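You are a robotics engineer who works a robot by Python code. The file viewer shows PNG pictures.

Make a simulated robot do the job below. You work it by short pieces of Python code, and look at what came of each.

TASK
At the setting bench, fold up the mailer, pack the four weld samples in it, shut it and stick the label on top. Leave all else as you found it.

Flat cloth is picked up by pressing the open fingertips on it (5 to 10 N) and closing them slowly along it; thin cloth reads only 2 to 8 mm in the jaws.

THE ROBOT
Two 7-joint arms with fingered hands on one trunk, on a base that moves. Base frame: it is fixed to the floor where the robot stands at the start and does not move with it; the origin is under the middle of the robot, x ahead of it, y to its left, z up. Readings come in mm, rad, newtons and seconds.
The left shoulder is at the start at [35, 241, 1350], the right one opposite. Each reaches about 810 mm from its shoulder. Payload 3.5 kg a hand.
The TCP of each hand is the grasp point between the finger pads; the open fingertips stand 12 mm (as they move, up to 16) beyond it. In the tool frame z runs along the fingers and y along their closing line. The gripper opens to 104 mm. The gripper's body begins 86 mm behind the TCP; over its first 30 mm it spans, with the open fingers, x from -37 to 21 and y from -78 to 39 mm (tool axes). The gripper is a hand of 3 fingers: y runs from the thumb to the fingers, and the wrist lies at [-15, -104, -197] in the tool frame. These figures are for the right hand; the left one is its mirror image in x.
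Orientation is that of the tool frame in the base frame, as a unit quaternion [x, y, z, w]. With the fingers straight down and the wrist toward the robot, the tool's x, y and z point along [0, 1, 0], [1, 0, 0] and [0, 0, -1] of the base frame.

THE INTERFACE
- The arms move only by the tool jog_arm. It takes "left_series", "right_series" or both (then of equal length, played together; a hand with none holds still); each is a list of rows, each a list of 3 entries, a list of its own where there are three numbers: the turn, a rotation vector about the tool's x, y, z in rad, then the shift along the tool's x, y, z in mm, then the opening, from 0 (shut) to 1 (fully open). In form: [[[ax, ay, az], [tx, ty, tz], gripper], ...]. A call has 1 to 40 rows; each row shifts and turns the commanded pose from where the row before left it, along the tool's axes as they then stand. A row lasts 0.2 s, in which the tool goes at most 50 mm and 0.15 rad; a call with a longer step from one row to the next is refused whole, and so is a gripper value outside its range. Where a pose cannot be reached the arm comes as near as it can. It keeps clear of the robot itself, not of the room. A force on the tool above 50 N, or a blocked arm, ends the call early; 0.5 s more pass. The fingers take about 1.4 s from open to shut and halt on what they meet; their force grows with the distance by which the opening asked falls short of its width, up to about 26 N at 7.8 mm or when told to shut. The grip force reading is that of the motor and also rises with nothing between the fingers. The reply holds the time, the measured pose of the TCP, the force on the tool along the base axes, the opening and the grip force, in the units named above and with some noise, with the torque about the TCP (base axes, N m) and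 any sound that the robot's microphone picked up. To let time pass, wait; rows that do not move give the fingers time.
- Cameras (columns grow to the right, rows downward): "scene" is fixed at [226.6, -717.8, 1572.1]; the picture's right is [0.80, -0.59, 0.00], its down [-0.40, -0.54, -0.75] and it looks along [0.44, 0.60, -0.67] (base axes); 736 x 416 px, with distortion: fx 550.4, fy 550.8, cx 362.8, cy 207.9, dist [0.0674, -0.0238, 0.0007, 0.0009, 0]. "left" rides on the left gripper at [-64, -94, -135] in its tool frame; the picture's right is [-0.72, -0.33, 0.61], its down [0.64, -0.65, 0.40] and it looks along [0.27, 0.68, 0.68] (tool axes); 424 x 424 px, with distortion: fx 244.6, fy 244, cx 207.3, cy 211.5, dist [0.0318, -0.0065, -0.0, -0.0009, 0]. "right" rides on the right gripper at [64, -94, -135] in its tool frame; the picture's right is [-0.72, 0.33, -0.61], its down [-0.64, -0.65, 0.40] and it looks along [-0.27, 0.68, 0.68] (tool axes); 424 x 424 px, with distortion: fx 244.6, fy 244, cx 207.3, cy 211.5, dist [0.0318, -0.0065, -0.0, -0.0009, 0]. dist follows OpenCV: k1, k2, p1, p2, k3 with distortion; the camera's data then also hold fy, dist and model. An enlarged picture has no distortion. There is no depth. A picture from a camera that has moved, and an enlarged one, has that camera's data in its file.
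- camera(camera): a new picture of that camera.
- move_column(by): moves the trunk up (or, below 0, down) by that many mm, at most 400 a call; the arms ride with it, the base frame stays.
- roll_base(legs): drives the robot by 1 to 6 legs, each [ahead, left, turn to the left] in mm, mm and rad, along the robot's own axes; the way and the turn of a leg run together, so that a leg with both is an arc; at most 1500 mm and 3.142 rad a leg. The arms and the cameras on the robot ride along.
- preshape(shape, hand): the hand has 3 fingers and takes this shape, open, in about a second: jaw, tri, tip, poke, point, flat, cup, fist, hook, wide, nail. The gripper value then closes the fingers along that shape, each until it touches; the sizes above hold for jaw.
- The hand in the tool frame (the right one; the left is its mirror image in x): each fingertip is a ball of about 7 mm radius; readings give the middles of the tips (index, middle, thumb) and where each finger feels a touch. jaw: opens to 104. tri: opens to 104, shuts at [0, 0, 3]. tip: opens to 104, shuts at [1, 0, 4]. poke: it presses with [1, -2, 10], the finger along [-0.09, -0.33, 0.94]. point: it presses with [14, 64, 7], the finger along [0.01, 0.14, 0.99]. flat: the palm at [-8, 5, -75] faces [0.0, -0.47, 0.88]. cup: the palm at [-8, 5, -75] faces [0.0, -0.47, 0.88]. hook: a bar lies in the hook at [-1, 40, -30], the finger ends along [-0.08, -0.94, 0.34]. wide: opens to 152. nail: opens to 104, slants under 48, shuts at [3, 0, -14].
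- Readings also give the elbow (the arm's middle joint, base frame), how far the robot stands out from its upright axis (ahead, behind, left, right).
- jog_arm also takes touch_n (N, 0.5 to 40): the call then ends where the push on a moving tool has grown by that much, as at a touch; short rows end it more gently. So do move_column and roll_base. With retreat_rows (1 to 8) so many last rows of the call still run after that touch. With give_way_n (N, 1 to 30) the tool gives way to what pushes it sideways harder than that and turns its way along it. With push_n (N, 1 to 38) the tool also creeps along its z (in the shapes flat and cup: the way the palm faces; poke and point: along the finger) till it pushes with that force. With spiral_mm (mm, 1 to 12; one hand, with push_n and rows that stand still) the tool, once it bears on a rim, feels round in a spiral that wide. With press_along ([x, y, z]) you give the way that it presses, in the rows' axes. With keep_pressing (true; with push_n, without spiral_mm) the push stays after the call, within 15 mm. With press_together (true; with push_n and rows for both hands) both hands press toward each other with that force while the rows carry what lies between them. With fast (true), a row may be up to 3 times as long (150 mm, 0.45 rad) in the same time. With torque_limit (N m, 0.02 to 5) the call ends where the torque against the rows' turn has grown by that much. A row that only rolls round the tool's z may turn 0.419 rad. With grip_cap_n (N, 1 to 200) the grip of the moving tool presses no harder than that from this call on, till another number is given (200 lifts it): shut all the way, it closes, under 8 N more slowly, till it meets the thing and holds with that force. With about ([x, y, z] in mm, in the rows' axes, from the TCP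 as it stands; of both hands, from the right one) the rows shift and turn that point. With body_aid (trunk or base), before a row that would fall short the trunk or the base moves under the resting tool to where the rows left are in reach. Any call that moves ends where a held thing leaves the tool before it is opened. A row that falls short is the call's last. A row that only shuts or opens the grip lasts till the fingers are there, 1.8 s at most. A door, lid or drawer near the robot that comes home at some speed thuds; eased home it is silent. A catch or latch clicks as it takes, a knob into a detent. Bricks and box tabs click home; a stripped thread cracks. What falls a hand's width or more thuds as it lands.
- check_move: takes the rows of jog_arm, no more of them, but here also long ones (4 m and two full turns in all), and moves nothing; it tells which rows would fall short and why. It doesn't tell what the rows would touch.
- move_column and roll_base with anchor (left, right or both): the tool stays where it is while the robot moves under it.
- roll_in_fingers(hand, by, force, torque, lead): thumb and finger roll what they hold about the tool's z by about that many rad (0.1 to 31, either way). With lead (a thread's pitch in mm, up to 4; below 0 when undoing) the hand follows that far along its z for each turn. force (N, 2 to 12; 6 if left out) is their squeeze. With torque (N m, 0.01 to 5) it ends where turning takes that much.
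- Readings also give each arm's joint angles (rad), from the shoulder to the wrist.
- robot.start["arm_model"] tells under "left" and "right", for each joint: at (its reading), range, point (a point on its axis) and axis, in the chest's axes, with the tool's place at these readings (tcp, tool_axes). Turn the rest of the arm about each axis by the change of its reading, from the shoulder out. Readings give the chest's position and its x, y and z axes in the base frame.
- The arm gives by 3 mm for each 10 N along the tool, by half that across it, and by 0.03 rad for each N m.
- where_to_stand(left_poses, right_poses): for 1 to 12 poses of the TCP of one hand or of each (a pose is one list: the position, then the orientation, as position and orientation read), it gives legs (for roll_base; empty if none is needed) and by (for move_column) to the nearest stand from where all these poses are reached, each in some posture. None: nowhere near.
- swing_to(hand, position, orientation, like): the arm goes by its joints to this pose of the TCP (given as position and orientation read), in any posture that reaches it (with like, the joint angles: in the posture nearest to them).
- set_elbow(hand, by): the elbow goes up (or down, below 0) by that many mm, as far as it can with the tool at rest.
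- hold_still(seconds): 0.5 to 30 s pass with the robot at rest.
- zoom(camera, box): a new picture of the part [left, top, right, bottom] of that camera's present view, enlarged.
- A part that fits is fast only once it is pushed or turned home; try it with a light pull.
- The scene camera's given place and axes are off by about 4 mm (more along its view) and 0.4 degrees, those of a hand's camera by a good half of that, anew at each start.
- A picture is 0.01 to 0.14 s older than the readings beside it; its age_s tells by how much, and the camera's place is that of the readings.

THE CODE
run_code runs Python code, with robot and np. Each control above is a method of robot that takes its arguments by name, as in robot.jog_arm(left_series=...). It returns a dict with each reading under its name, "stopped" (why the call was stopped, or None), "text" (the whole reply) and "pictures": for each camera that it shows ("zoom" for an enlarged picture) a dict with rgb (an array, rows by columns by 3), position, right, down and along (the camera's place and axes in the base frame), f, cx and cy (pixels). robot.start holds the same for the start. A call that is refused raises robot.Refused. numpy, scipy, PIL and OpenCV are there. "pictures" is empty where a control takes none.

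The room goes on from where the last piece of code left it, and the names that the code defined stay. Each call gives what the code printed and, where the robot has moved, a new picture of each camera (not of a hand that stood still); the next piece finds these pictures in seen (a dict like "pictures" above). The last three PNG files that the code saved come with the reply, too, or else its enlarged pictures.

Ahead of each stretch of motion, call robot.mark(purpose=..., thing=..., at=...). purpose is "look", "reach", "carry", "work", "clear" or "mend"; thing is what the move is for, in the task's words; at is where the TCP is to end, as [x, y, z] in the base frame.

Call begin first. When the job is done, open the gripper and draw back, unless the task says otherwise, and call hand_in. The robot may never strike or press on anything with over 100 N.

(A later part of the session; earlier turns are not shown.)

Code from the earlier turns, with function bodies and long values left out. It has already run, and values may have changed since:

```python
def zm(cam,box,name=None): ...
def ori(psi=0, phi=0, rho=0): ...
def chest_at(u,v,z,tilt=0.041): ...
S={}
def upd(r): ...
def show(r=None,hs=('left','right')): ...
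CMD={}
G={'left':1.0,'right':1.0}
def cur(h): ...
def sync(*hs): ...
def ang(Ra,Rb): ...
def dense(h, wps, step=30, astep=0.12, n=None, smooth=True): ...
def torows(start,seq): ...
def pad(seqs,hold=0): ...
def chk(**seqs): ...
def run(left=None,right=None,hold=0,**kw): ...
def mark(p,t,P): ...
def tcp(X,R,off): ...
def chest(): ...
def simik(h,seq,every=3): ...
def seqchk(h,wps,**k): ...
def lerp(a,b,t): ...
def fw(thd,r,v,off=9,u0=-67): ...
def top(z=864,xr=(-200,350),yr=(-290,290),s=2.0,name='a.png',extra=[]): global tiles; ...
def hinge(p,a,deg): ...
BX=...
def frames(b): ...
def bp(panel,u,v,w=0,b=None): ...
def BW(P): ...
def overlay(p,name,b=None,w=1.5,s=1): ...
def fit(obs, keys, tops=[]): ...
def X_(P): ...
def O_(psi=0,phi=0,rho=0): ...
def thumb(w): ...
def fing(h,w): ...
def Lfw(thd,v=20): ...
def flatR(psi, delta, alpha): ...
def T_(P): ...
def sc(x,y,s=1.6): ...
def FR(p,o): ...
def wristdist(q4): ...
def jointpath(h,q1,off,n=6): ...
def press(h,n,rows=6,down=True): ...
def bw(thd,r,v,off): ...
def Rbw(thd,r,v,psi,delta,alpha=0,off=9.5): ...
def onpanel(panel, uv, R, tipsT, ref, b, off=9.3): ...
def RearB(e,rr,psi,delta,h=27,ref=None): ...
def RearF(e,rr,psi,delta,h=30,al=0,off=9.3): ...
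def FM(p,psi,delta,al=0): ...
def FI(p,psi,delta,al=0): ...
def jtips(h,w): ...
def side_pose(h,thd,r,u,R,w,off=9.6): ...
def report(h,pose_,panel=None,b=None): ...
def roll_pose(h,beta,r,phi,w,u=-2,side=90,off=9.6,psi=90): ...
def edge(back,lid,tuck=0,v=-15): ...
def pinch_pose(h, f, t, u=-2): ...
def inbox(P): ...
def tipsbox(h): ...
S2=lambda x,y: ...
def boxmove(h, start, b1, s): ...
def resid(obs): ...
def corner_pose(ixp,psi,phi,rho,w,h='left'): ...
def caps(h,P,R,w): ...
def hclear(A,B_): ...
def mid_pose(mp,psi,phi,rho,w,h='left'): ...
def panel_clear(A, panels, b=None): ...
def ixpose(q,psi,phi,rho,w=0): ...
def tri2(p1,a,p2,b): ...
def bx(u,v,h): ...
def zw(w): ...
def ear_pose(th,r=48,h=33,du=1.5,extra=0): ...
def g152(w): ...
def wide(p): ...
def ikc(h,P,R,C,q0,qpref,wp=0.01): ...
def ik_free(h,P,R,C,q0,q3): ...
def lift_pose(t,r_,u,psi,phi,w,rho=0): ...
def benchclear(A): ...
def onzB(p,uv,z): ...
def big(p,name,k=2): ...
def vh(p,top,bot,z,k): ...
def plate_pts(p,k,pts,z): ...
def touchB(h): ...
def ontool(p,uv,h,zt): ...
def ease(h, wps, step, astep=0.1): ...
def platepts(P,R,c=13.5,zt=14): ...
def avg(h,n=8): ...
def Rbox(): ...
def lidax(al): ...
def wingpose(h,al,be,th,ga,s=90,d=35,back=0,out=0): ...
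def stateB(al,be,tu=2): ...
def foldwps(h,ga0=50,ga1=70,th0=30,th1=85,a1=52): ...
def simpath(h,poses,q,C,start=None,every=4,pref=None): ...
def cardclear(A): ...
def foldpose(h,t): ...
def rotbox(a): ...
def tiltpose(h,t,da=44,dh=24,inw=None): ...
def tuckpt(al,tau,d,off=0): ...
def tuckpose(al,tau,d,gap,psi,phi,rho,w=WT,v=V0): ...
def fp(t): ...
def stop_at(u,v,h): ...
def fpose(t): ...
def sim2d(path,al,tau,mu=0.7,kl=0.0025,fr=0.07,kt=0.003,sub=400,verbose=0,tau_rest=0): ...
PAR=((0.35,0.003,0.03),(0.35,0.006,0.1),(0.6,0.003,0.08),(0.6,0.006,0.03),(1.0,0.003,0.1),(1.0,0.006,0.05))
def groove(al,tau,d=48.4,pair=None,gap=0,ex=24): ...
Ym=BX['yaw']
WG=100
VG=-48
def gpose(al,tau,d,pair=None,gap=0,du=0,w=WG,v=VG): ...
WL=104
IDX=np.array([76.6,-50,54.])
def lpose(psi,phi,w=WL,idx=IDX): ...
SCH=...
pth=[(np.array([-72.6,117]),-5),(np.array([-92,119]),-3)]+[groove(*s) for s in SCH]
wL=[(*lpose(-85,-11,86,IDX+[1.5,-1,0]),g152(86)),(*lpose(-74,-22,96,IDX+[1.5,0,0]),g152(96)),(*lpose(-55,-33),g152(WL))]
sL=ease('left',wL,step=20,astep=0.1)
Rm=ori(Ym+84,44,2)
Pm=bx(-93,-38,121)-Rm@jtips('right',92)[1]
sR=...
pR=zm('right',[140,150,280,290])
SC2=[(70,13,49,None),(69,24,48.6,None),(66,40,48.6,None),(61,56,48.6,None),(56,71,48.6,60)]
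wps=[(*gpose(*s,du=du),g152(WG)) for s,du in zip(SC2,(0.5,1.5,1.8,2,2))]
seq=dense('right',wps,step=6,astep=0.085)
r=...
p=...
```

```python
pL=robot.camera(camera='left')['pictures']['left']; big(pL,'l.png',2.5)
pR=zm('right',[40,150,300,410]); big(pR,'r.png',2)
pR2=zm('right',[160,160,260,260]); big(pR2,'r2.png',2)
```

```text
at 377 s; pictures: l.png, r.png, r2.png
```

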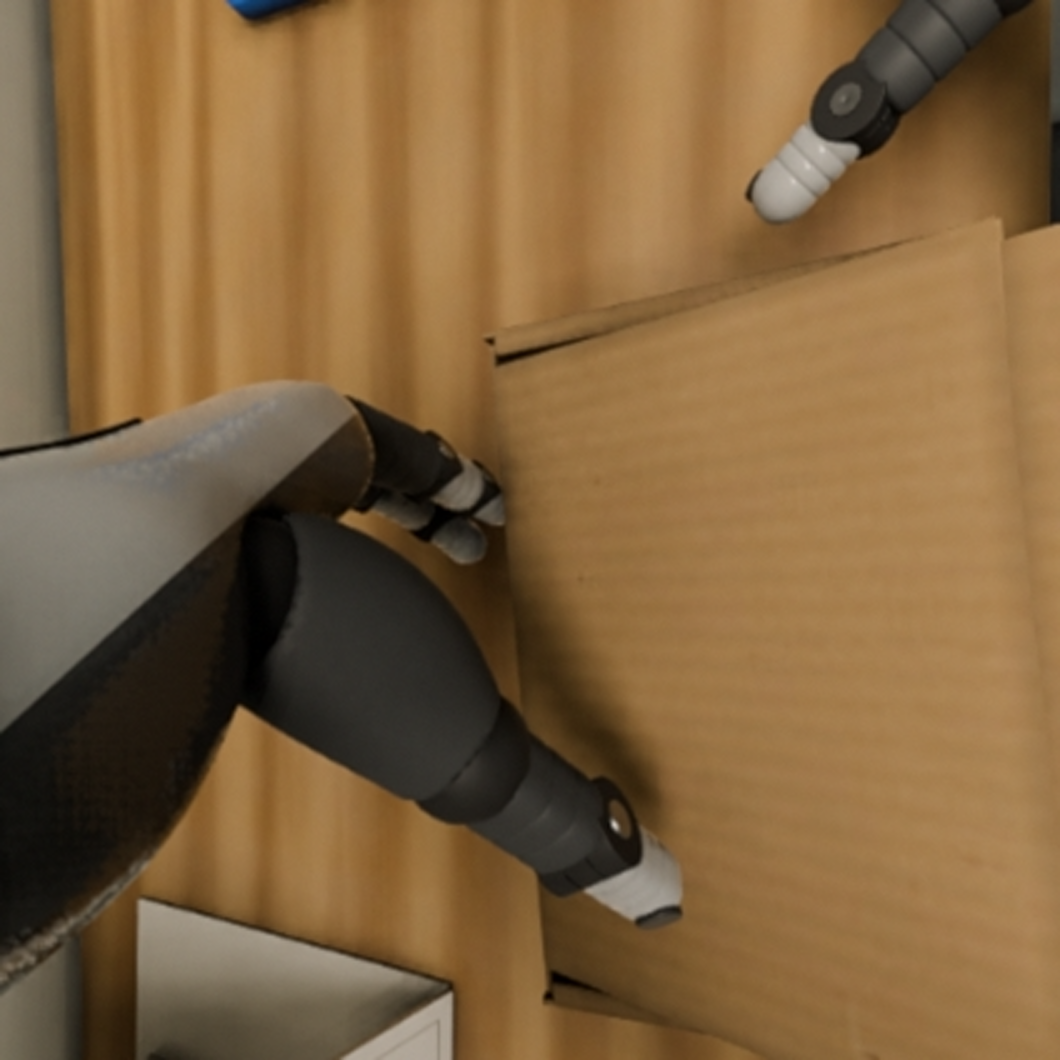

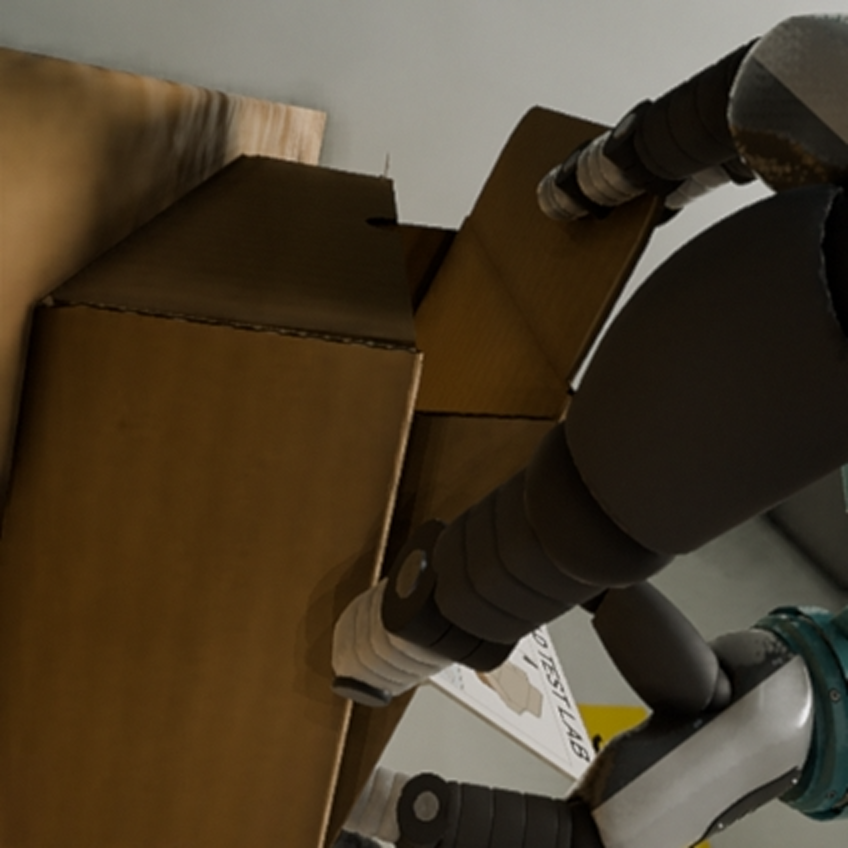

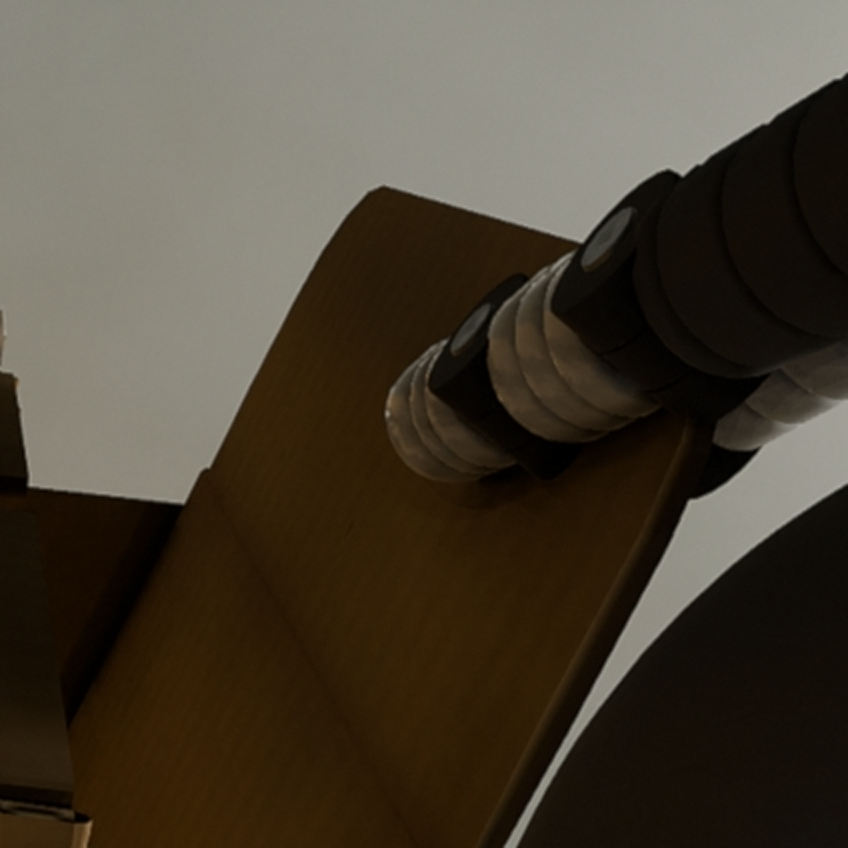

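```python
BX.update(lid=73,tuck=0)
obs=[(pL,sc(1001,217,2.5),'lid',(259.5,-97.5,-1.5)),(pL,sc(484,337,2.5),'floor',(68,-109.5,63.5)),(pL,sc(544,1001,2.5),'floor',(68,109.5,63.5)),
(pR,sc(423,353,2),'floor',(-68,-109.5,63.5)),(pR,sc(35,305,2),'floor',(-68,-109.5,-1.4)),(pR,sc(244,154,2),'floor',(-68.5,106,-1.4)),(pR,sc(393,178,2),'floor',(-68.5,106,62.5)),(pR,sc(572,392,2),'lid',(259.5,-97.5,0)),(pR2,sc(207,470,2),'lid',(259.5,97.5,1.5)),(pR2,sc(385,186,2),'tuck',(317,72,1))]
fit(obs,['u','v','yaw','lid','tuck']); resid(obs); tipsbox('right'); tipsbox('left')
print(tuckpt(BX['lid']+.5,BX['tuck'],0),tuckpt(BX['lid']+.5,BX['tuck'],57.5))
```

```text
{'u': -6.4, 'v': 35.9, 'yaw': 2.1, 'lid': 73.3, 'tuck': 1.2} rms 1.03 max 3.35
lid (259.5, -97.5, -1.5) [-9.8  3.4]
floor (68, -109.5, 63.5) [-0.  -0.1]
floor (68, 109.5, 63.5) [-1.1 -1.8]
floor (-68, -109.5, 63.5) [-1.8 -3.6]
floor (-68, -109.5, -1.4) [-0.2 -6.6]
floor (-68.5, 106, -1.4) [-1.4 -2.5]
floor (-68.5, 106, 62.5) [-0.7 -0.4]
lid (259.5, -97.5, 0) [0.9 1.3]
lid (259.5, 97.5, 1.5) [-1.4  1. ]
tuck (317, 72, 1) [ 0.4 -0.8]
right tips tool [[3.5, 53.3, 4.0], [-10.3, 55.1, 4.3], [0.0, -58.2, 1.6]]  box [[-93.2, -51.5, 100.0], [-87.2, -50.0, 112.5], [-24.5, -132.0, 64.6]]
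   touch box [[-108.4, -86.9, 110.0], [-88.6, -50.6, 108.3], None]
left tips tool [[-6.2, 60.9, 1.8], [10.9, 59.0, 4.2], [-0.1, -59.8, 1.7]]  box [[72.1, -54.5, 55.5], [84.5, -42.3, 54.6], [19.2, 31.8, 121.5]]
   touch box [[66.0, -54.3, 55.3], None, None]
[-57.9   0.   99.2] [-113.4    0.   114.1]
at 377 s; pictures: none, as the robot has not moved
```

```python
BX['u']=-7.3; Ym=BX['yaw']
def simwall(path,al,tau,mu=0.7,kl=0.0025,fr=0.07,kt=0.003,sub=1500,tau_rest=0,Rb=5.8):
    import math
    Hx,Hy=66.5,63.; out=[]; st=[0.,0.]; kc=3.; prev=None; rad=math.radians
    for i in range(len(path)-1):
        (x0,y0),p0=path[i]; (x1,y1),p1=path[i+1]
        for j in range(1,sub+1):
            s_=min(1,j/(sub*0.85)); cx=x0+(x1-x0)*s_; cy=y0+(y1-y0)*s_; th=rad(p0+(p1-p0)*s_); sx,sy=math.sin(th),math.cos(th)
            a=rad(al); b=rad(al+tau); Cx=Hx-129.5*math.sin(a); Cy=Hy+129.5*math.cos(a); tx,ty=-math.sin(b),math.cos(b); Nx,Ny=math.cos(b),math.sin(b)
            Ml=Mt=Fx=Fy=0; info=[]
            for k in (0,1):
                if k==0:
                    px,py=Cx+57.5*tx+1.5*Nx,Cy+57.5*ty+1.5*Ny; q=(px-cx)*sx+(py-cy)*sy; qq=max(0,min(35,q)); bx_,by_=cx+qq*sx,cy+qq*sy; on=q>0
                else:
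                    q=(cx-Cx)*tx+(cy-Cy)*ty; q0=min(q,57.5); px,py=Cx+q0*tx+1.5*Nx,Cy+q0*ty+1.5*Ny; bx_,by_=cx,cy; on=q<57.5 or not on
                L=math.hypot(bx_-px,by_-py); nx,ny=(bx_-px)/L,(by_-py)/L; fn=max(0,kc*(Rb-L)) if on else 0; s2=0
                if fn>0 and prev:
                    th0,b0_,Cx0,Cy0,cx0,cy0=prev
                    vx=cx-cx0+(th-th0)*(py-cy)-(Cx-Cx0-(b-b0_)*(py-Cy)); vy=cy-cy0-(th-th0)*(px-cx)-(Cy-Cy0+(b-b0_)*(px-Cx))
                    s2=max(-mu*fn,min(mu*fn,st[k]+kc*(-vx*ny+vy*nx)))
                st[k]=s2; fx=-fn*nx-s2*ny; fy=-fn*ny+s2*nx; Fx+=fx; Fy+=fy
                Ml+=((px-Hx)*fy-(py-Hy)*fx)/1000; Mt+=((px-Cx)*fy-(py-Cy)*fx)/1000; info.append((round(q,1),round(fn,1)))
            prev=(th,b,Cx,Cy,cx,cy)
            rt=Mt-kt*(tau-tau_rest); rl=Ml-min(kl*al,kl*72); rl=math.copysign(max(0,abs(rl)-fr),rl)
            al+=rl*0.12; tau+=rt*1.0; tau_rest=max(tau_rest,tau-72)
        out.append((al,tau,np.array([Fx,Fy]),info,np.array([Cx+57.5*tx,Cy+57.5*ty])))
    return out
def shaft(al,tau,th,q=10):
    T=tuckpt(al,tau,57.5,1.5)[[0,2]]; t=np.radians(th); return T-5.3*np.array([np.cos(t),-np.sin(t)])-q*np.array([np.sin(t),np.cos(t)]),th
SH=[(70,8,32),(69,22,30),(66,40,27),(61,58,25),(56,76,24),(53,92,22),(52,104,18),(52,114,14)]
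base=[(np.array([-108.3,120.3]),32),(np.array([-117,119.5]),32)]+[shaft(*s) for s in SH]
print([b[0].round().tolist() for b in base])
for du in (0,-2.5,2):
  for mu,kt,fr,kl in ((0.35,0.003,0.03,.0025),(0.35,0.006,0.1,.0025),(0.6,0.003,0.2,.0025),(0.6,0.006,0.05,.005),(1.0,0.003,0.1,.0025)):
    o=simwall([(p+[du*(i>1),0],t) for i,(p,t) in enumerate(base)],73,4,mu=mu,fr=fr,kt=kt,kl=kl)
    print(du,mu,kt,fr,kl,[(round(a),round(t),round(i[0][0])) for a,t,_,i,_ in o[1:]],o[-1][4])
```

```text
[[-108.0, 120.0], [-117.0, 120.0], [-121.0, 115.0], [-122.0, 104.0], [-117.0, 95.0], [-107.0, 92.0], [-94.0, 91.0], [-80.0, 87.0], [-68.0, 83.0], [-58.0, 79.0]]
0 0.35 0.003 0.03 0.0025 [(66, 16, 14), (66, 26, 15), (64, 41, 15), (59, 58, 15), (54, 76, 15), (51, 92, 15), (50, 104, 15), (50, 113, 15)] [-48.9  92.1]
0 0.35 0.006 0.1 0.0025 [(72, 4, 8), (72, 15, 8), (69, 33, 8), (63, 53, 8), (58, 72, 8), (54, 89, 8), (53, 102, 8), (53, 112, 8)] [-51.9  85.6]
0 0.6 0.003 0.2 0.0025 [(73, 1, 7), (73, 12, 7), (68, 36, 7), (63, 55, 7), (58, 74, 7), (54, 90, 7), (53, 103, 7), (53, 113, 7)] [-50.9  84.3]
0 0.6 0.006 0.05 0.005 [(66, 17, 15), (66, 26, 16), (64, 39, 15), (60, 56, 15), (54, 74, 15), (51, 91, 15), (50, 102, 16), (49, 112, 16)] [-50.   92.9]
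0 1.0 0.003 0.1 0.0025 [(71, 8, 8), (71, 18, 8), (67, 37, 8), (62, 56, 8), (57, 74, 8), (54, 91, 8), (53, 103, 8), (53, 113, 8)] [-50.6  85.6]
-2.5 0.35 0.003 0.03 0.0025 [(64, 14, 24), (64, 25, 24), (62, 40, 24), (57, 57, 24), (51, 74, 24), (48, 90, 24), (46, 101, 24), (46, 111, 25)] [-49.2 101. ]
-2.5 0.35 0.006 0.1 0.0025 [(69, 3, 18), (69, 14, 18), (66, 33, 18), (60, 53, 18), (54, 71, 18), (51, 88, 18), (49, 100, 18), (49, 110, 18)] [-52.   95.3]
-2.5 0.6 0.003 0.2 0.0025 [(73, 0, 10), (73, 7, 13), (67, 33, 13), (62, 53, 13), (56, 72, 13), (53, 89, 13), (51, 101, 13), (51, 111, 13)] [-52.   89.8]
-2.5 0.6 0.006 0.05 0.005 [(63, 15, 26), (63, 25, 27), (61, 39, 26), (56, 55, 26), (51, 73, 26), (47, 89, 26), (45, 100, 27), (45, 109, 27)] [-49.9 103.4]
-2.5 1.0 0.003 0.1 0.0025 [(68, 6, 18), (68, 18, 18), (65, 37, 18), (59, 55, 18), (54, 73, 18), (50, 90, 18), (49, 101, 18), (49, 111, 18)] [-50.8  94.9]
2 0.35 0.003 0.03 0.0025 [(68, 18, 7), (68, 27, 9), (66, 42, 8), (61, 59, 8), (56, 77, 8), (53, 93, 9), (52, 105, 9), (52, 115, 9)] [-48.4  86.1]
2 0.35 0.006 0.1 0.0025 [(73, 6, 2), (73, 17, 2), (70, 34, 1), (65, 54, 1), (60, 73, 1), (57, 90, 1), (56, 103, 1), (56, 113, 2)] [-51.3  79.7]
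2 0.6 0.003 0.2 0.0025 [(73, 6, 1), (73, 17, 1), (70, 36, 0), (65, 56, 0), (60, 75, 0), (57, 91, 0), (56, 104, 0), (56, 115, 1)] [-50.3  78.8]
2 0.6 0.006 0.05 0.005 [(67, 18, 8), (68, 26, 9), (66, 40, 8), (61, 57, 8), (56, 75, 8), (53, 92, 8), (52, 104, 9), (52, 114, 9)] [-49.6  86.6]
2 1.0 0.003 0.1 0.0025 [(72, 10, 2), (72, 20, 2), (69, 38, 2), (64, 57, 2), (59, 75, 2), (56, 92, 2), (55, 104, 2), (55, 115, 2)] [-50.1  79.8]
at 377 s; pictures: none, as the robot has not moved
```

```python
VS=-46; PH=42
def spose(c,th,v=VS,phi=PH,psi=90):
    R=ori(Ym+psi,phi,th); return bx(c[0],v,c[1])-R@jtips('right',WG)[1],R
for s in SH:
    P_,R_=spose(*shaft(*s)); b=stateB(s[0],90,s[1]); A=caps('right',P_,R_,WG)
    print(s,'thumb',inbox(P_+R_@jtips('right',WG)[2]),panel_clear(A,['lid','wingR'],b),panel_clear(A,['front','sideR','topR'],b),panel_clear(A[len(A)//3:],['tuck'],b),benchclear(A))
sync('right'); m0=inbox(CMD['right'][0]+CMD['right'][1]@jtips('right',WG)[1]); print(m0)
way=[((-97.5,115.8),-57,-49,45),((-106,119),-45,-48,45),((-108.5,120.2),-10,-47,44),((-110,120.6),22,VS,PH),((-117,119.8),32,VS,PH),((-121.3,115),32,VS,PH)]
wps=[(*spose(c,th,v,ph),g152(WG)) for c,th,v,ph in way]
seq=dense('right',wps,step=6,astep=0.125); print(len(seq))
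for P_,R_,g in seq: print(inbox(P_+R_@jtips('right',WG)[1]),inbox(P_+R_@jtips('right',WG)[0]),panel_clear(caps('right',P_,R_,WG),['lid','wingR','front','sideR','topR'],stateB(73,90,3)))
r=chk(right=seq)
```

```text
(70, 8, 32) thumb [-170.3 -132.5   56.2] (48.1, 'lid') (66.5, 'front') (29.6, 'tuck') 74.1
(69, 22, 30) thumb [-168.8 -132.5   43.4] (43.8, 'lid') (59.5, 'front') (27.2, 'tuck') 63.9
(66, 40, 27) thumb [-160.8 -132.5   31.9] (38.4, 'lid') (50.3, 'front') (24.5, 'tuck') 50.7
(61, 58, 25) thumb [-148.6 -132.5   28. ] (33.3, 'lid') (40.9, 'front') (22.3, 'tuck') 39.1
(56, 76, 24) thumb [-134.2 -132.5   26. ] (28.2, 'lid') (30.2, 'front') (20.0, 'tuck') 27.6
(53, 92, 22) thumb [-118.2 -132.5   20.9] (16.6, 'wingR') (19.6, 'front') (18.2, 'tuck') 15.9
(52, 104, 18) thumb [-102.1 -132.5   13.9] (7.1, 'wingR') (12.8, 'front') (17.3, 'tuck') 8.2
(52, 114, 14) thumb [ -87.3 -132.5    7.7] (-1.2, 'wingR') (10.3, 'front') (16.7, 'tuck') 2.0
[-87.8 -48.4 113.8]
17
[-93.  -48.9 115. ] [-101.1  -50.   100.4] (14.0, 'sideR')
[-97.9 -49.  116. ] [-106.5  -50.   101.7] (14.0, 'sideR')
[-101.4  -48.6  117.6] [-111.1  -49.6  104. ] (13.6, 'sideR')
[-104.7  -48.1  118.6] [-115.5  -49.2  105.8] (13.2, 'sideR')
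[-106.6  -47.8  119.8] [-118.7  -48.9  108.2] (13.0, 'sideR')
[-107.5  -47.6  120.7] [-120.9  -48.6  110.7] (13.4, 'sideR')
[-108.   -47.4  121. ] [-122.6  -48.4  112.8] (17.2, 'sideR')
[-108.3  -47.2  120.9] [-123.8  -48.3  114.5] (23.9, 'sideR')
[-108.5  -47.   120.4] [-124.6  -48.1  116. ] (32.1, 'sideR')
[-108.5  -46.8  119.9] [-125.1  -47.9  117.6] (40.9, 'sideR')
[-108.5  -46.6  120.2] [-125.2  -47.7  120. ] (46.7, 'lid')
[-108.5  -46.4  120.9] [-125.1  -47.5  122.7] (47.0, 'lid')
[-109.   -46.2  121.2] [-125.2  -47.3  125. ] (47.5, 'lid')
[-110.4  -46.   120.6] [-126.1  -47.1  126.4] (48.1, 'lid')
[-113.9  -46.   120.8] [-129.1  -47.1  127.9] (50.0, 'lid')
[-117.4  -46.   119.8] [-131.9  -47.1  128. ] (50.8, 'lid')
[-121.3  -46.   115. ] [-135.8  -47.1  123.2] (50.5, 'lid')
check 17 rows: every row is in reach
right fingertips at the last pose, as now bent (base frame): [[493.0, -369.0, 981.0], [506.0, -364.0, 975.0], [486.0, -460.0, 918.0]]
at 377 s; pictures: scene
```

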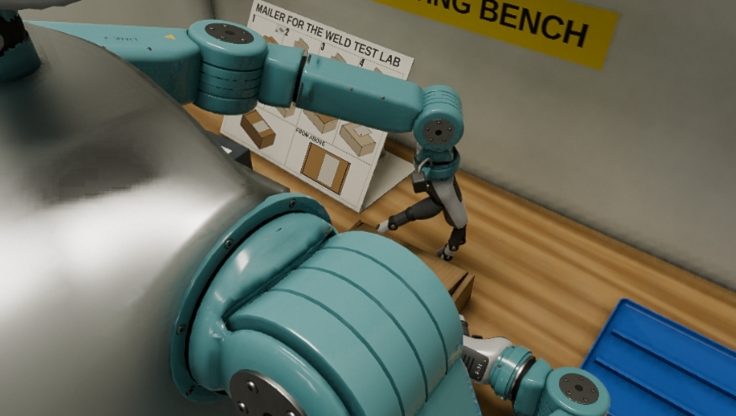

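```python
PH=36
way=[((-97.5,115.8),-57,-49,45),((-106,119),-45,-48,44),((-109,120.2),-10,-47,41),((-110.5,120.4),30,VS,PH)]
wps=[(*spose(c,th,v,ph),g152(WG)) for c,th,v,ph in way]
seq=dense('right',wps,step=6,astep=0.125)
r=chk(right=seq)
if 'every row' in r['text']:
    mark('mend',"the mailer's tuck flap",seq[-1][0])
    r=run(right=seq)
show(); tipsbox('right'); tipsbox('left')
pL=robot.camera(camera='left')['pictures']['left']; overlay(pL,'l.png',b=stateB(73,90,4),s=2)
p=robot.camera(camera='right')['pictures']['right']; overlay(p,'r.png',b=stateB(73,90,4),s=2)
pR2=zm('right',[160,160,260,260]); big(pR2,'r2.png',2)
```

```text
check 16 rows: every row is in reach
right fingertips at the last pose, as now bent (base frame): [[504.0, -366.0, 986.0], [517.0, -361.0, 980.0], [505.0, -462.0, 930.0]]
t 380.3 stopped: None
left P [ 41.   26.7 949.9] z [-0.33  0.44 -0.84] y [ 0.5  -0.67 -0.55] F [-0.1  0.6 -0.5] T [-0.02 -0.02  0.01] w 104.7 g 0.0
   elbow [-103.9  232.  1251.3] q [ 1.33 -0.18 -1.73  0.8   1.44 -1.23  0.07]
right P [-138.6  -62.7  961.1] z [-0.42  0.58 -0.7 ] y [0.27 0.81 0.52] F [-0.8  1.2  2.9] T [ 0.43 -0.13 -0.13] w 94.0 g 0.1
   elbow [-319.9 -362.8 1105.2] q [ 0.14  0.72 -0.5   1.66  2.05 -1.27 -1.13]
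   > right_touch: [[3.3, 50.7, -19.2], [-5.0, 54.0, 3.7], -]
   > right joints allow a turn about the tool's z of: [3.491, -2.269]
right tips tool [[4.2, 45.4, 5.4], [-6.1, 58.0, 3.2], [0.0, -58.2, 1.6]]  box [[-127.1, -54.0, 121.5], [-113.5, -45.2, 124.4], [-153.0, -139.3, 68.5]]
   touch box [[-114.9, -64.5, 140.9], [-115.9, -48.1, 122.6], None]
left tips tool [[-5.8, 57.8, 2.8], [10.9, 59.0, 4.2], [-0.1, -59.8, 1.7]]  box [[69.8, -52.8, 54.5], [83.6, -43.4, 52.6], [18.8, 30.9, 119.8]]
at 380 s; pictures: scene, right, l.png, r.png, r2.png
```

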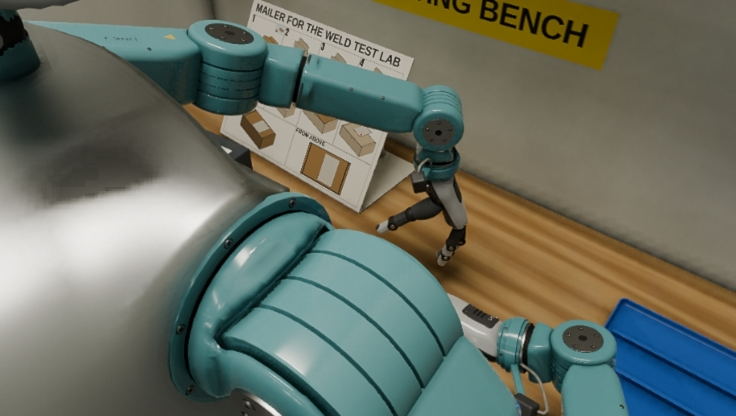

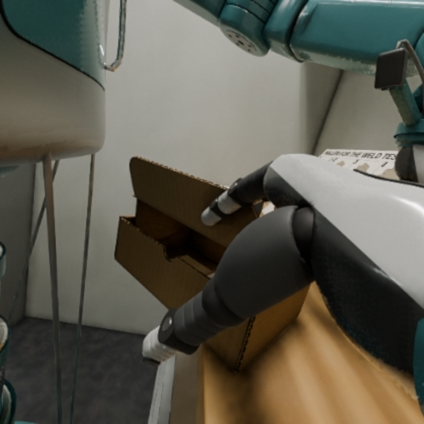

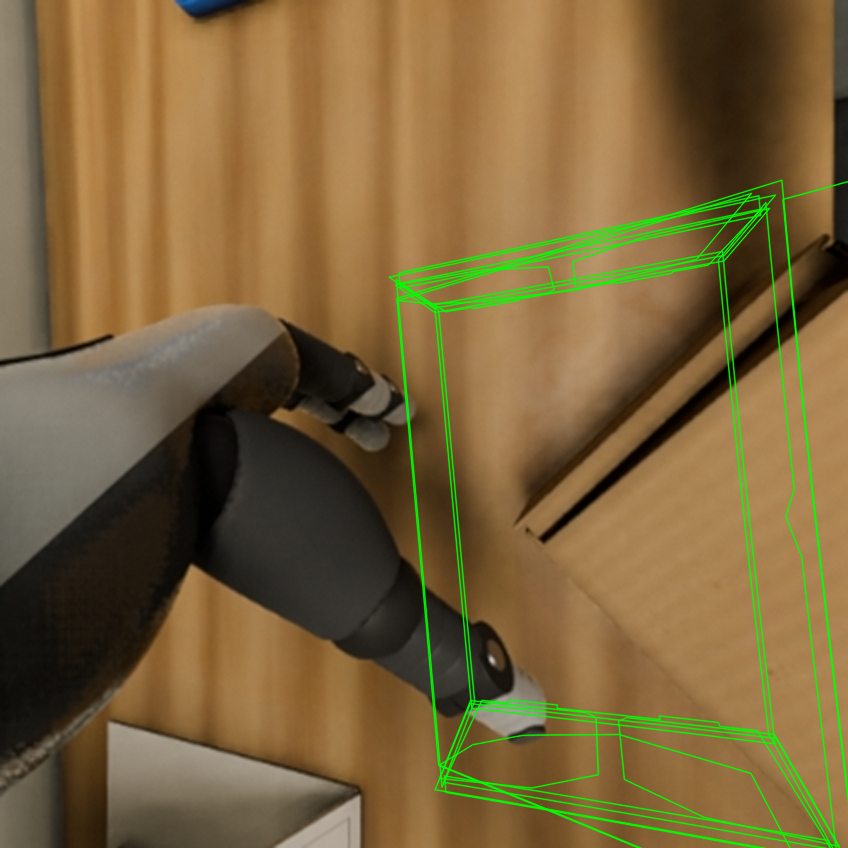

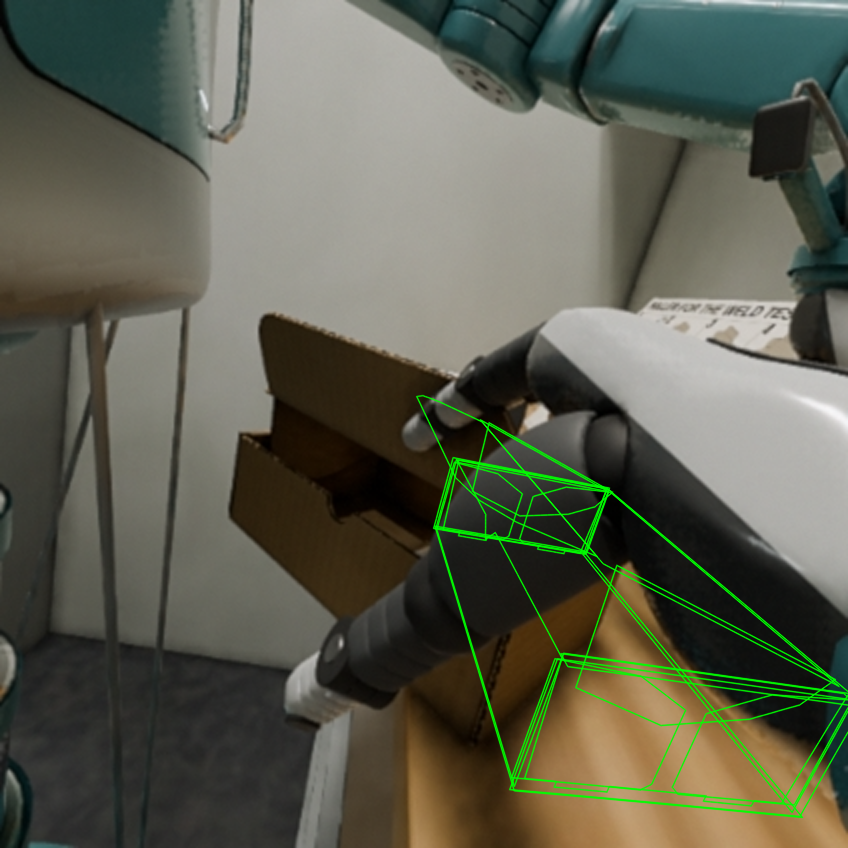

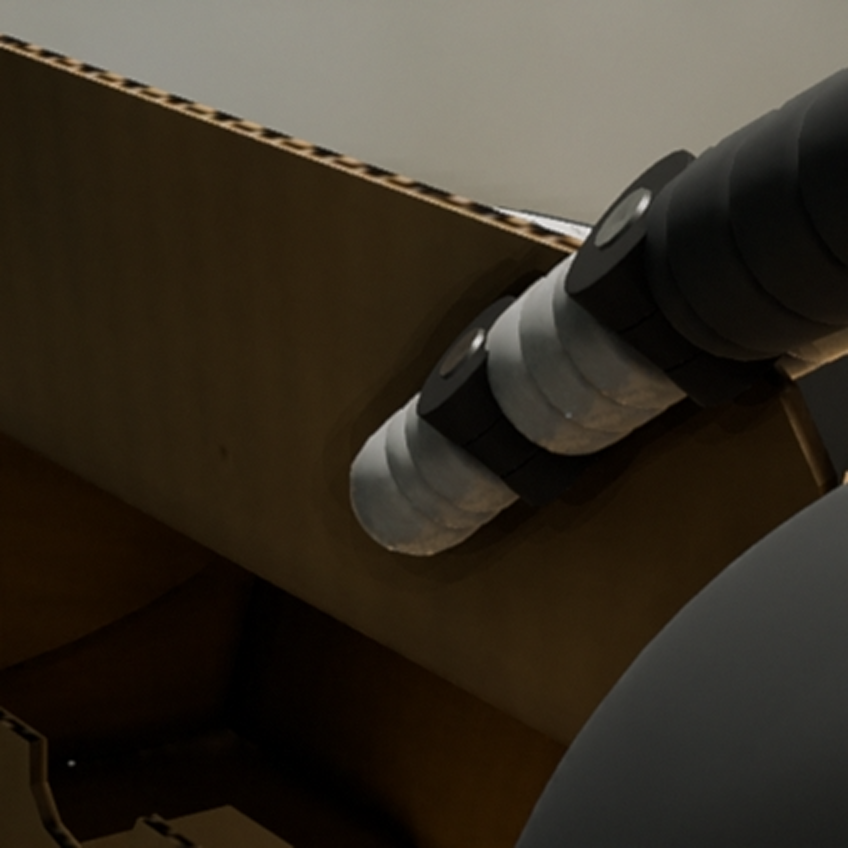

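```python
pL=robot.camera(camera='left')['pictures']['left']; big(pL,'l.png',2.5)
pR=zm('right',[100,130,340,390]); big(pR,'r.png',2)
ps=zm('scene',[250,150,550,400],'s.png')
print(pR['rgb'].shape)
```

```text
(424, 424, 3)
at 380 s; pictures: l.png, r.png, s.png
```

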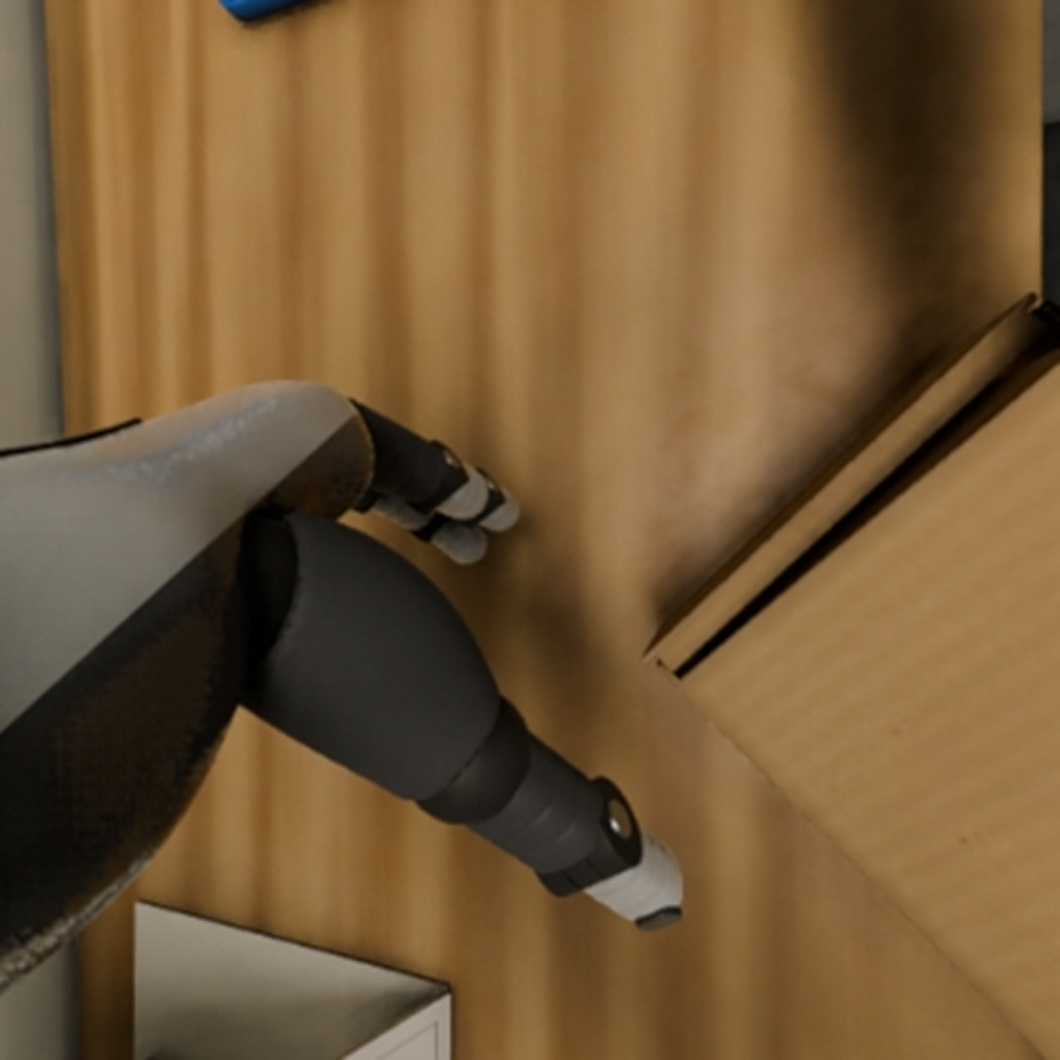

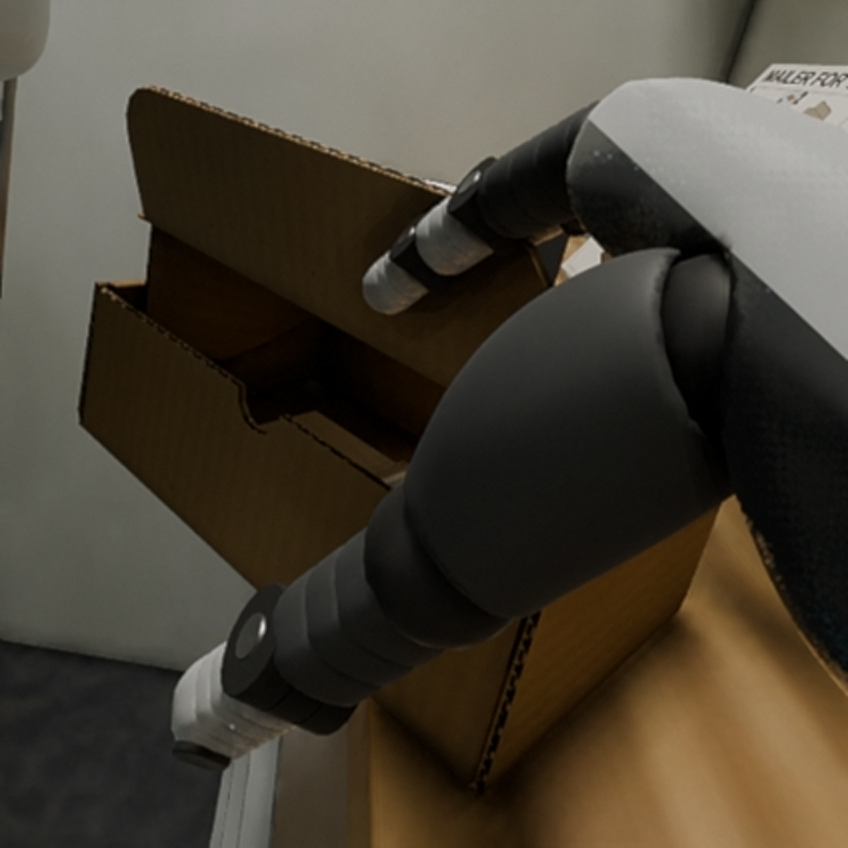

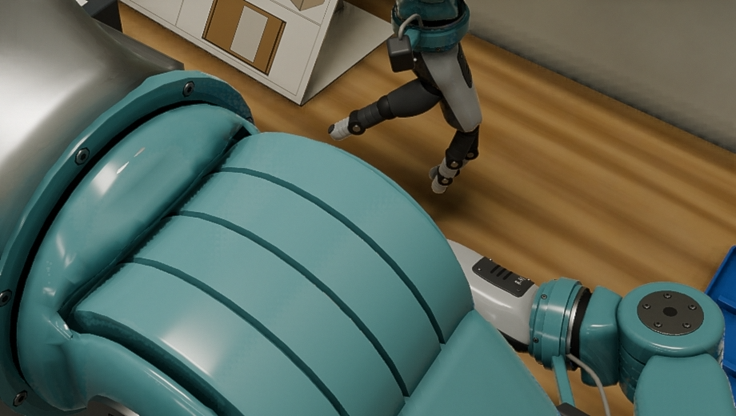

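```python
BX0=dict(BX)
BX.update(u=-80,v=90,yaw=40,lid=75,tuck=-40)
obs=[(pL,sc(645,658,2.5),'floor',(68,-109.5,63.5)),(pL,sc(1033,293,2.5),'floor',(-68,-109.5,63.5)),
(pR,sc(95,284,2),'floor',(-68.5,107,63)),(pR,sc(80,421,2),'floor',(-68.5,107,-1.4)),(pR,sc(479,793,2),'floor',(-68.5,-108,-1.4)),(pR,sc(680,606,2),'floor',(68,-109.5,-1.4)),(pR,sc(139,215,2),'lid',(259.5,97.5,0)),(pR,sc(150,88,2),'tuck',(317,76,0)),(pR,sc(263,431,2),'front',(-119,0,0))]
fit(obs,['u','v','z','yaw','pitch','roll','lid','tuck']); resid(obs)
for c in ((-68,-109,-1.4),(-68,109,-1.4),(68,109,-1.4),(68,-109,-1.4),(0,0,0)): print(c,bp('floor',*c))
print('bench edge',plate_pts(pL,2.5,[(1037,5),(1041,280)],860),plate_pts(pR,2,[(372,705),(373,845)],860))
Fi=np.linalg.inv(frames(BX)['tuck'])
P,R=cur('right')
for nm,pts in (('tips',S['r']['right_fingertips']),('touch',S['r']['right_touch'][:2])):
    print(nm,[np.round((Fi@np.r_[P+R@np.array(t),1])[:3]-[259.5,0,0],1).tolist() for t in pts])
print('tuck axes in tool',np.round(R.T@frames(BX)['tuck'][:3,:3],2))
p=robot.camera(camera='right')['pictures']['right']; overlay(p,'r.png',s=2); overlay(pL,'l.png',s=2)
```

```text
{'u': -107.5, 'v': 69.7, 'z': 863.6, 'yaw': 43.5, 'pitch': 1.6, 'roll': 0.0, 'lid': 75.8, 'tuck': -58.4} rms 0.52 max 0.93
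floor (68, -109.5, 63.5) [1.  0.2]
floor (-68, -109.5, 63.5) [-2.1  0.1]
floor (-68.5, 107, 63) [ 1.2 -0.7]
floor (-68.5, 107, -1.4) [-0.3  1.2]
floor (-68.5, -108, -1.4) [-1.   1.4]
floor (68, -109.5, -1.4) [ 0.1 -0.7]
lid (259.5, 97.5, 0) [0.5 1.1]
tuck (317, 76, 0) [-0.4 -1.2]
front (-119, 0, 0) [-0.8 -1.4]
(-68, -109, -1.4) [-81.7 -56.1 860.3]
(-68, 109, -1.4) [-231.8  102.   860.3]
(68, 109, -1.4) [-133.1  195.6  864.1]
(68, -109, -1.4) [ 16.9  37.4 864.1]
(0, 0, 0) [-107.5   69.7  863.6]
bench edge [[-112.5, -169.7], [-110.6, -79.4]] [[-109.8, -29.9], [-112.1, -72.5]]
tips [[32.4, -50.0, 9.4], [29.8, -52.4, -6.6], [7.8, -97.0, 98.6]]
touch [[50.0, -65.9, 0.8], [29.3, -53.1, -2.5]]
tuck axes in tool [[ 0.7  0.6  0.5]
 [ 0.2  0.4 -0.9]
 [-0.7  0.7  0.1]]
at 380 s; pictures: r.png, l.png
```

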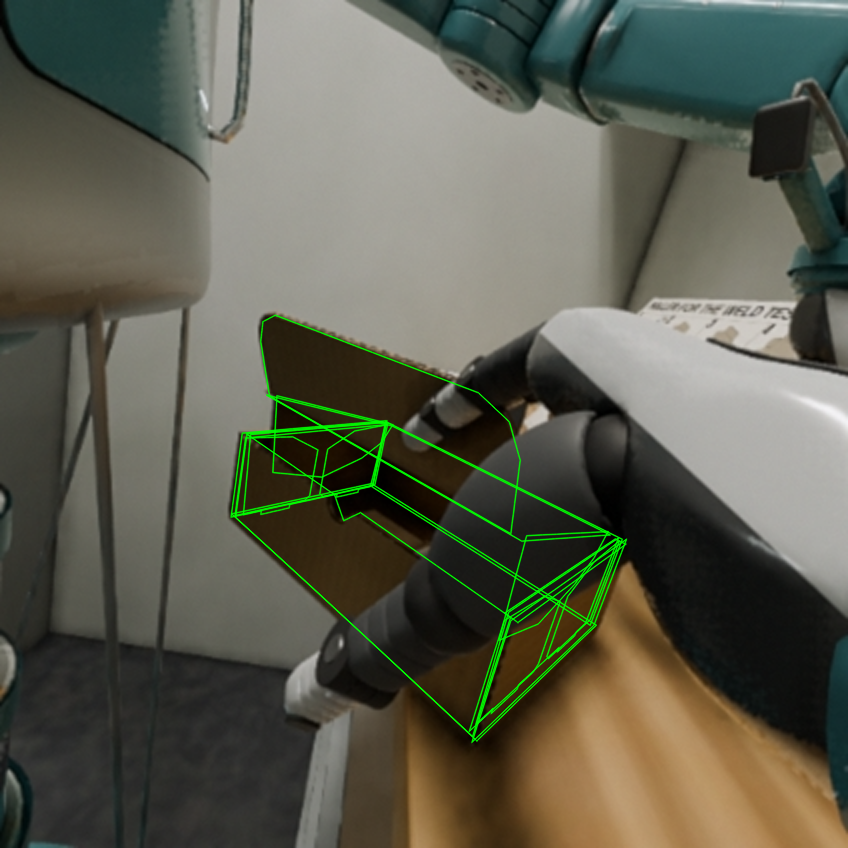

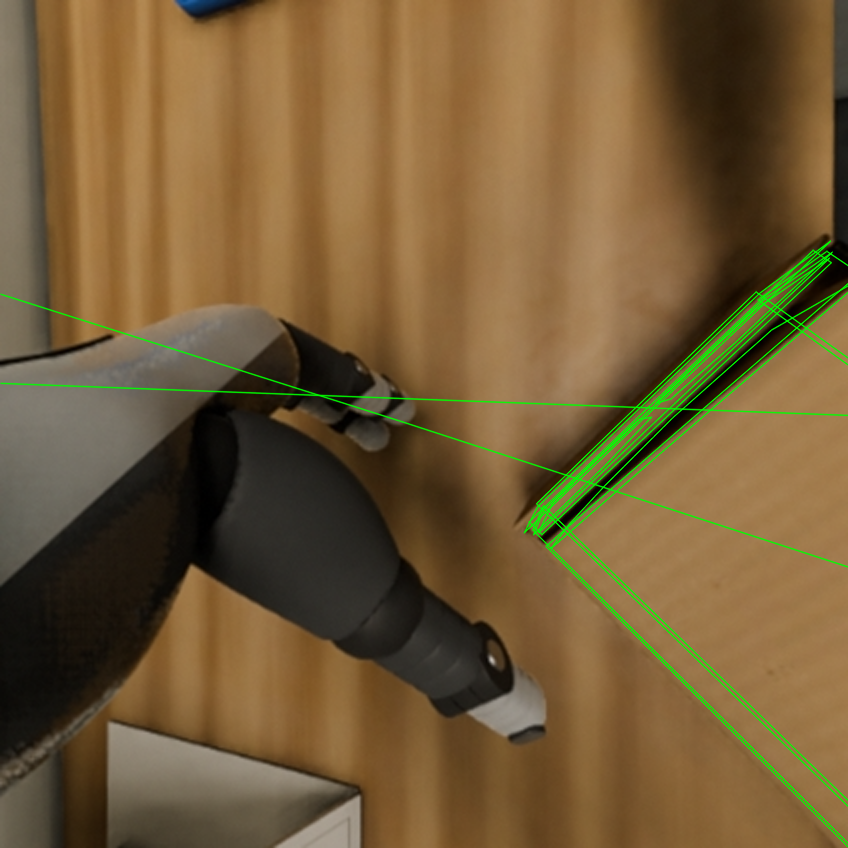

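```python
sync('right'); st=CMD['right']; b1=dict(u=-14,v=36,yaw=2.1)
n=16; wt=np.ones(n); wt[[0,-1]]=0.3; wt[[1,-2]]=0.7; ts=np.cumsum(wt)/wt.sum()
def backpose(s):
    P_,R_=boxmove('right',st,b1,s); return P_,R_
seq=[(*backpose(s),G['right']) for s in ts]
print(seq[-1][0]); simik('right',seq,every=5)
print(min(hclear(caps('right',P_,R_,100),caps('left',*cur('left'),104)) for P_,R_,g in seq))
r=chk(right=seq)
if 'every row' in r['text']:
    mark('mend','the mailer',seq[-1][0])
    r=run(right=seq)
BX.update(b1)
show(); tipsbox('right'); tipsbox('left')
pL=robot.camera(camera='left')['pictures']['left']; overlay(pL,'l.png',s=2)
p=robot.camera(camera='right')['pictures']['right']; overlay(p,'r.png',s=2)
```

```text
[-124.9  -42.8  961.1]
0 [-138.6  -62.9  961.1] [ 0.13  0.72 -0.49  1.66  2.05 -1.26 -1.13] elb [-325.2 -364.8 1105.9] wr [ -73.7 -263.2 1036.7] 0.0 0.0
5 [-138.   -62.4  961.1] [-0.08  0.77 -0.38  1.81  2.05 -1.   -1.1 ] elb [-371.3 -377.7 1111.9] wr [-123.1 -272.4 1036.7] 0.0 0.0
10 [-133.1  -54.2  961.1] [-0.27  0.76 -0.3   1.96  1.99 -0.71 -1.05] elb [-414.4 -377.4 1115.3] wr [-172.3 -261.1 1036.7] 0.0 0.0
15 [-124.9  -42.8  961.1] [-0.37  0.72 -0.31  2.05  1.88 -0.45 -0.96] elb [-439.2 -370.2 1114.9] wr [-205.6 -237.2 1036.7] 0.0 0.0
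91.61016833079422
check 16 rows: every row is in reach
right fingertips at the last pose, as now bent (base frame): [[538.0, -356.0, 982.0], [554.0, -352.0, 984.0], [481.0, -425.0, 929.0]]
t 384.0 stopped: None
left P [ 40.6  26.6 950. ] z [-0.33  0.44 -0.84] y [ 0.5  -0.67 -0.55] F [-0.3 -0.4  0.9] T [-0.01 -0.03 -0.04] w 104.7 g 0.2
   elbow [-102.2  228.7 1253.2] q [ 1.33 -0.18 -1.73  0.8   1.44 -1.23  0.07]
right P [-124.8  -43.3  959.8] z [ 0.07  0.71 -0.7 ] y [0.74 0.44 0.52] F [-1.5  0.9  2.4] T [ 0.11 -0.3   0.17] w 93.8 g 0.1
   elbow [-437.1 -373.1 1114.3] q [-0.37  0.73 -0.31  2.05  1.88 -0.46 -0.96]
   > right_touch: [[7.3, 51.5, -10.5], [-10.1, 52.9, 3.5], -]
   > right joints allow a turn about the tool's z of: [0.175, -4.887]
right tips tool [[5.8, 42.9, 5.0], [-11.7, 57.4, 4.0], [0.0, -58.2, 1.6]]  box [[-81.5, -50.7, 120.1], [-59.3, -55.5, 119.1], [-155.3, -97.9, 69.3]]
   touch box [[-77.0, -57.3, 136.0], [-63.8, -56.7, 118.0], None]
left tips tool [[-5.8, 57.8, 2.8], [10.9, 59.0, 4.2], [-0.1, -59.8, 1.7]]  box [[77.6, -53.2, 50.3], [91.4, -43.8, 48.0], [28.4, 30.5, 117.0]]
at 384 s; pictures: scene, right, l.png, r.png
```

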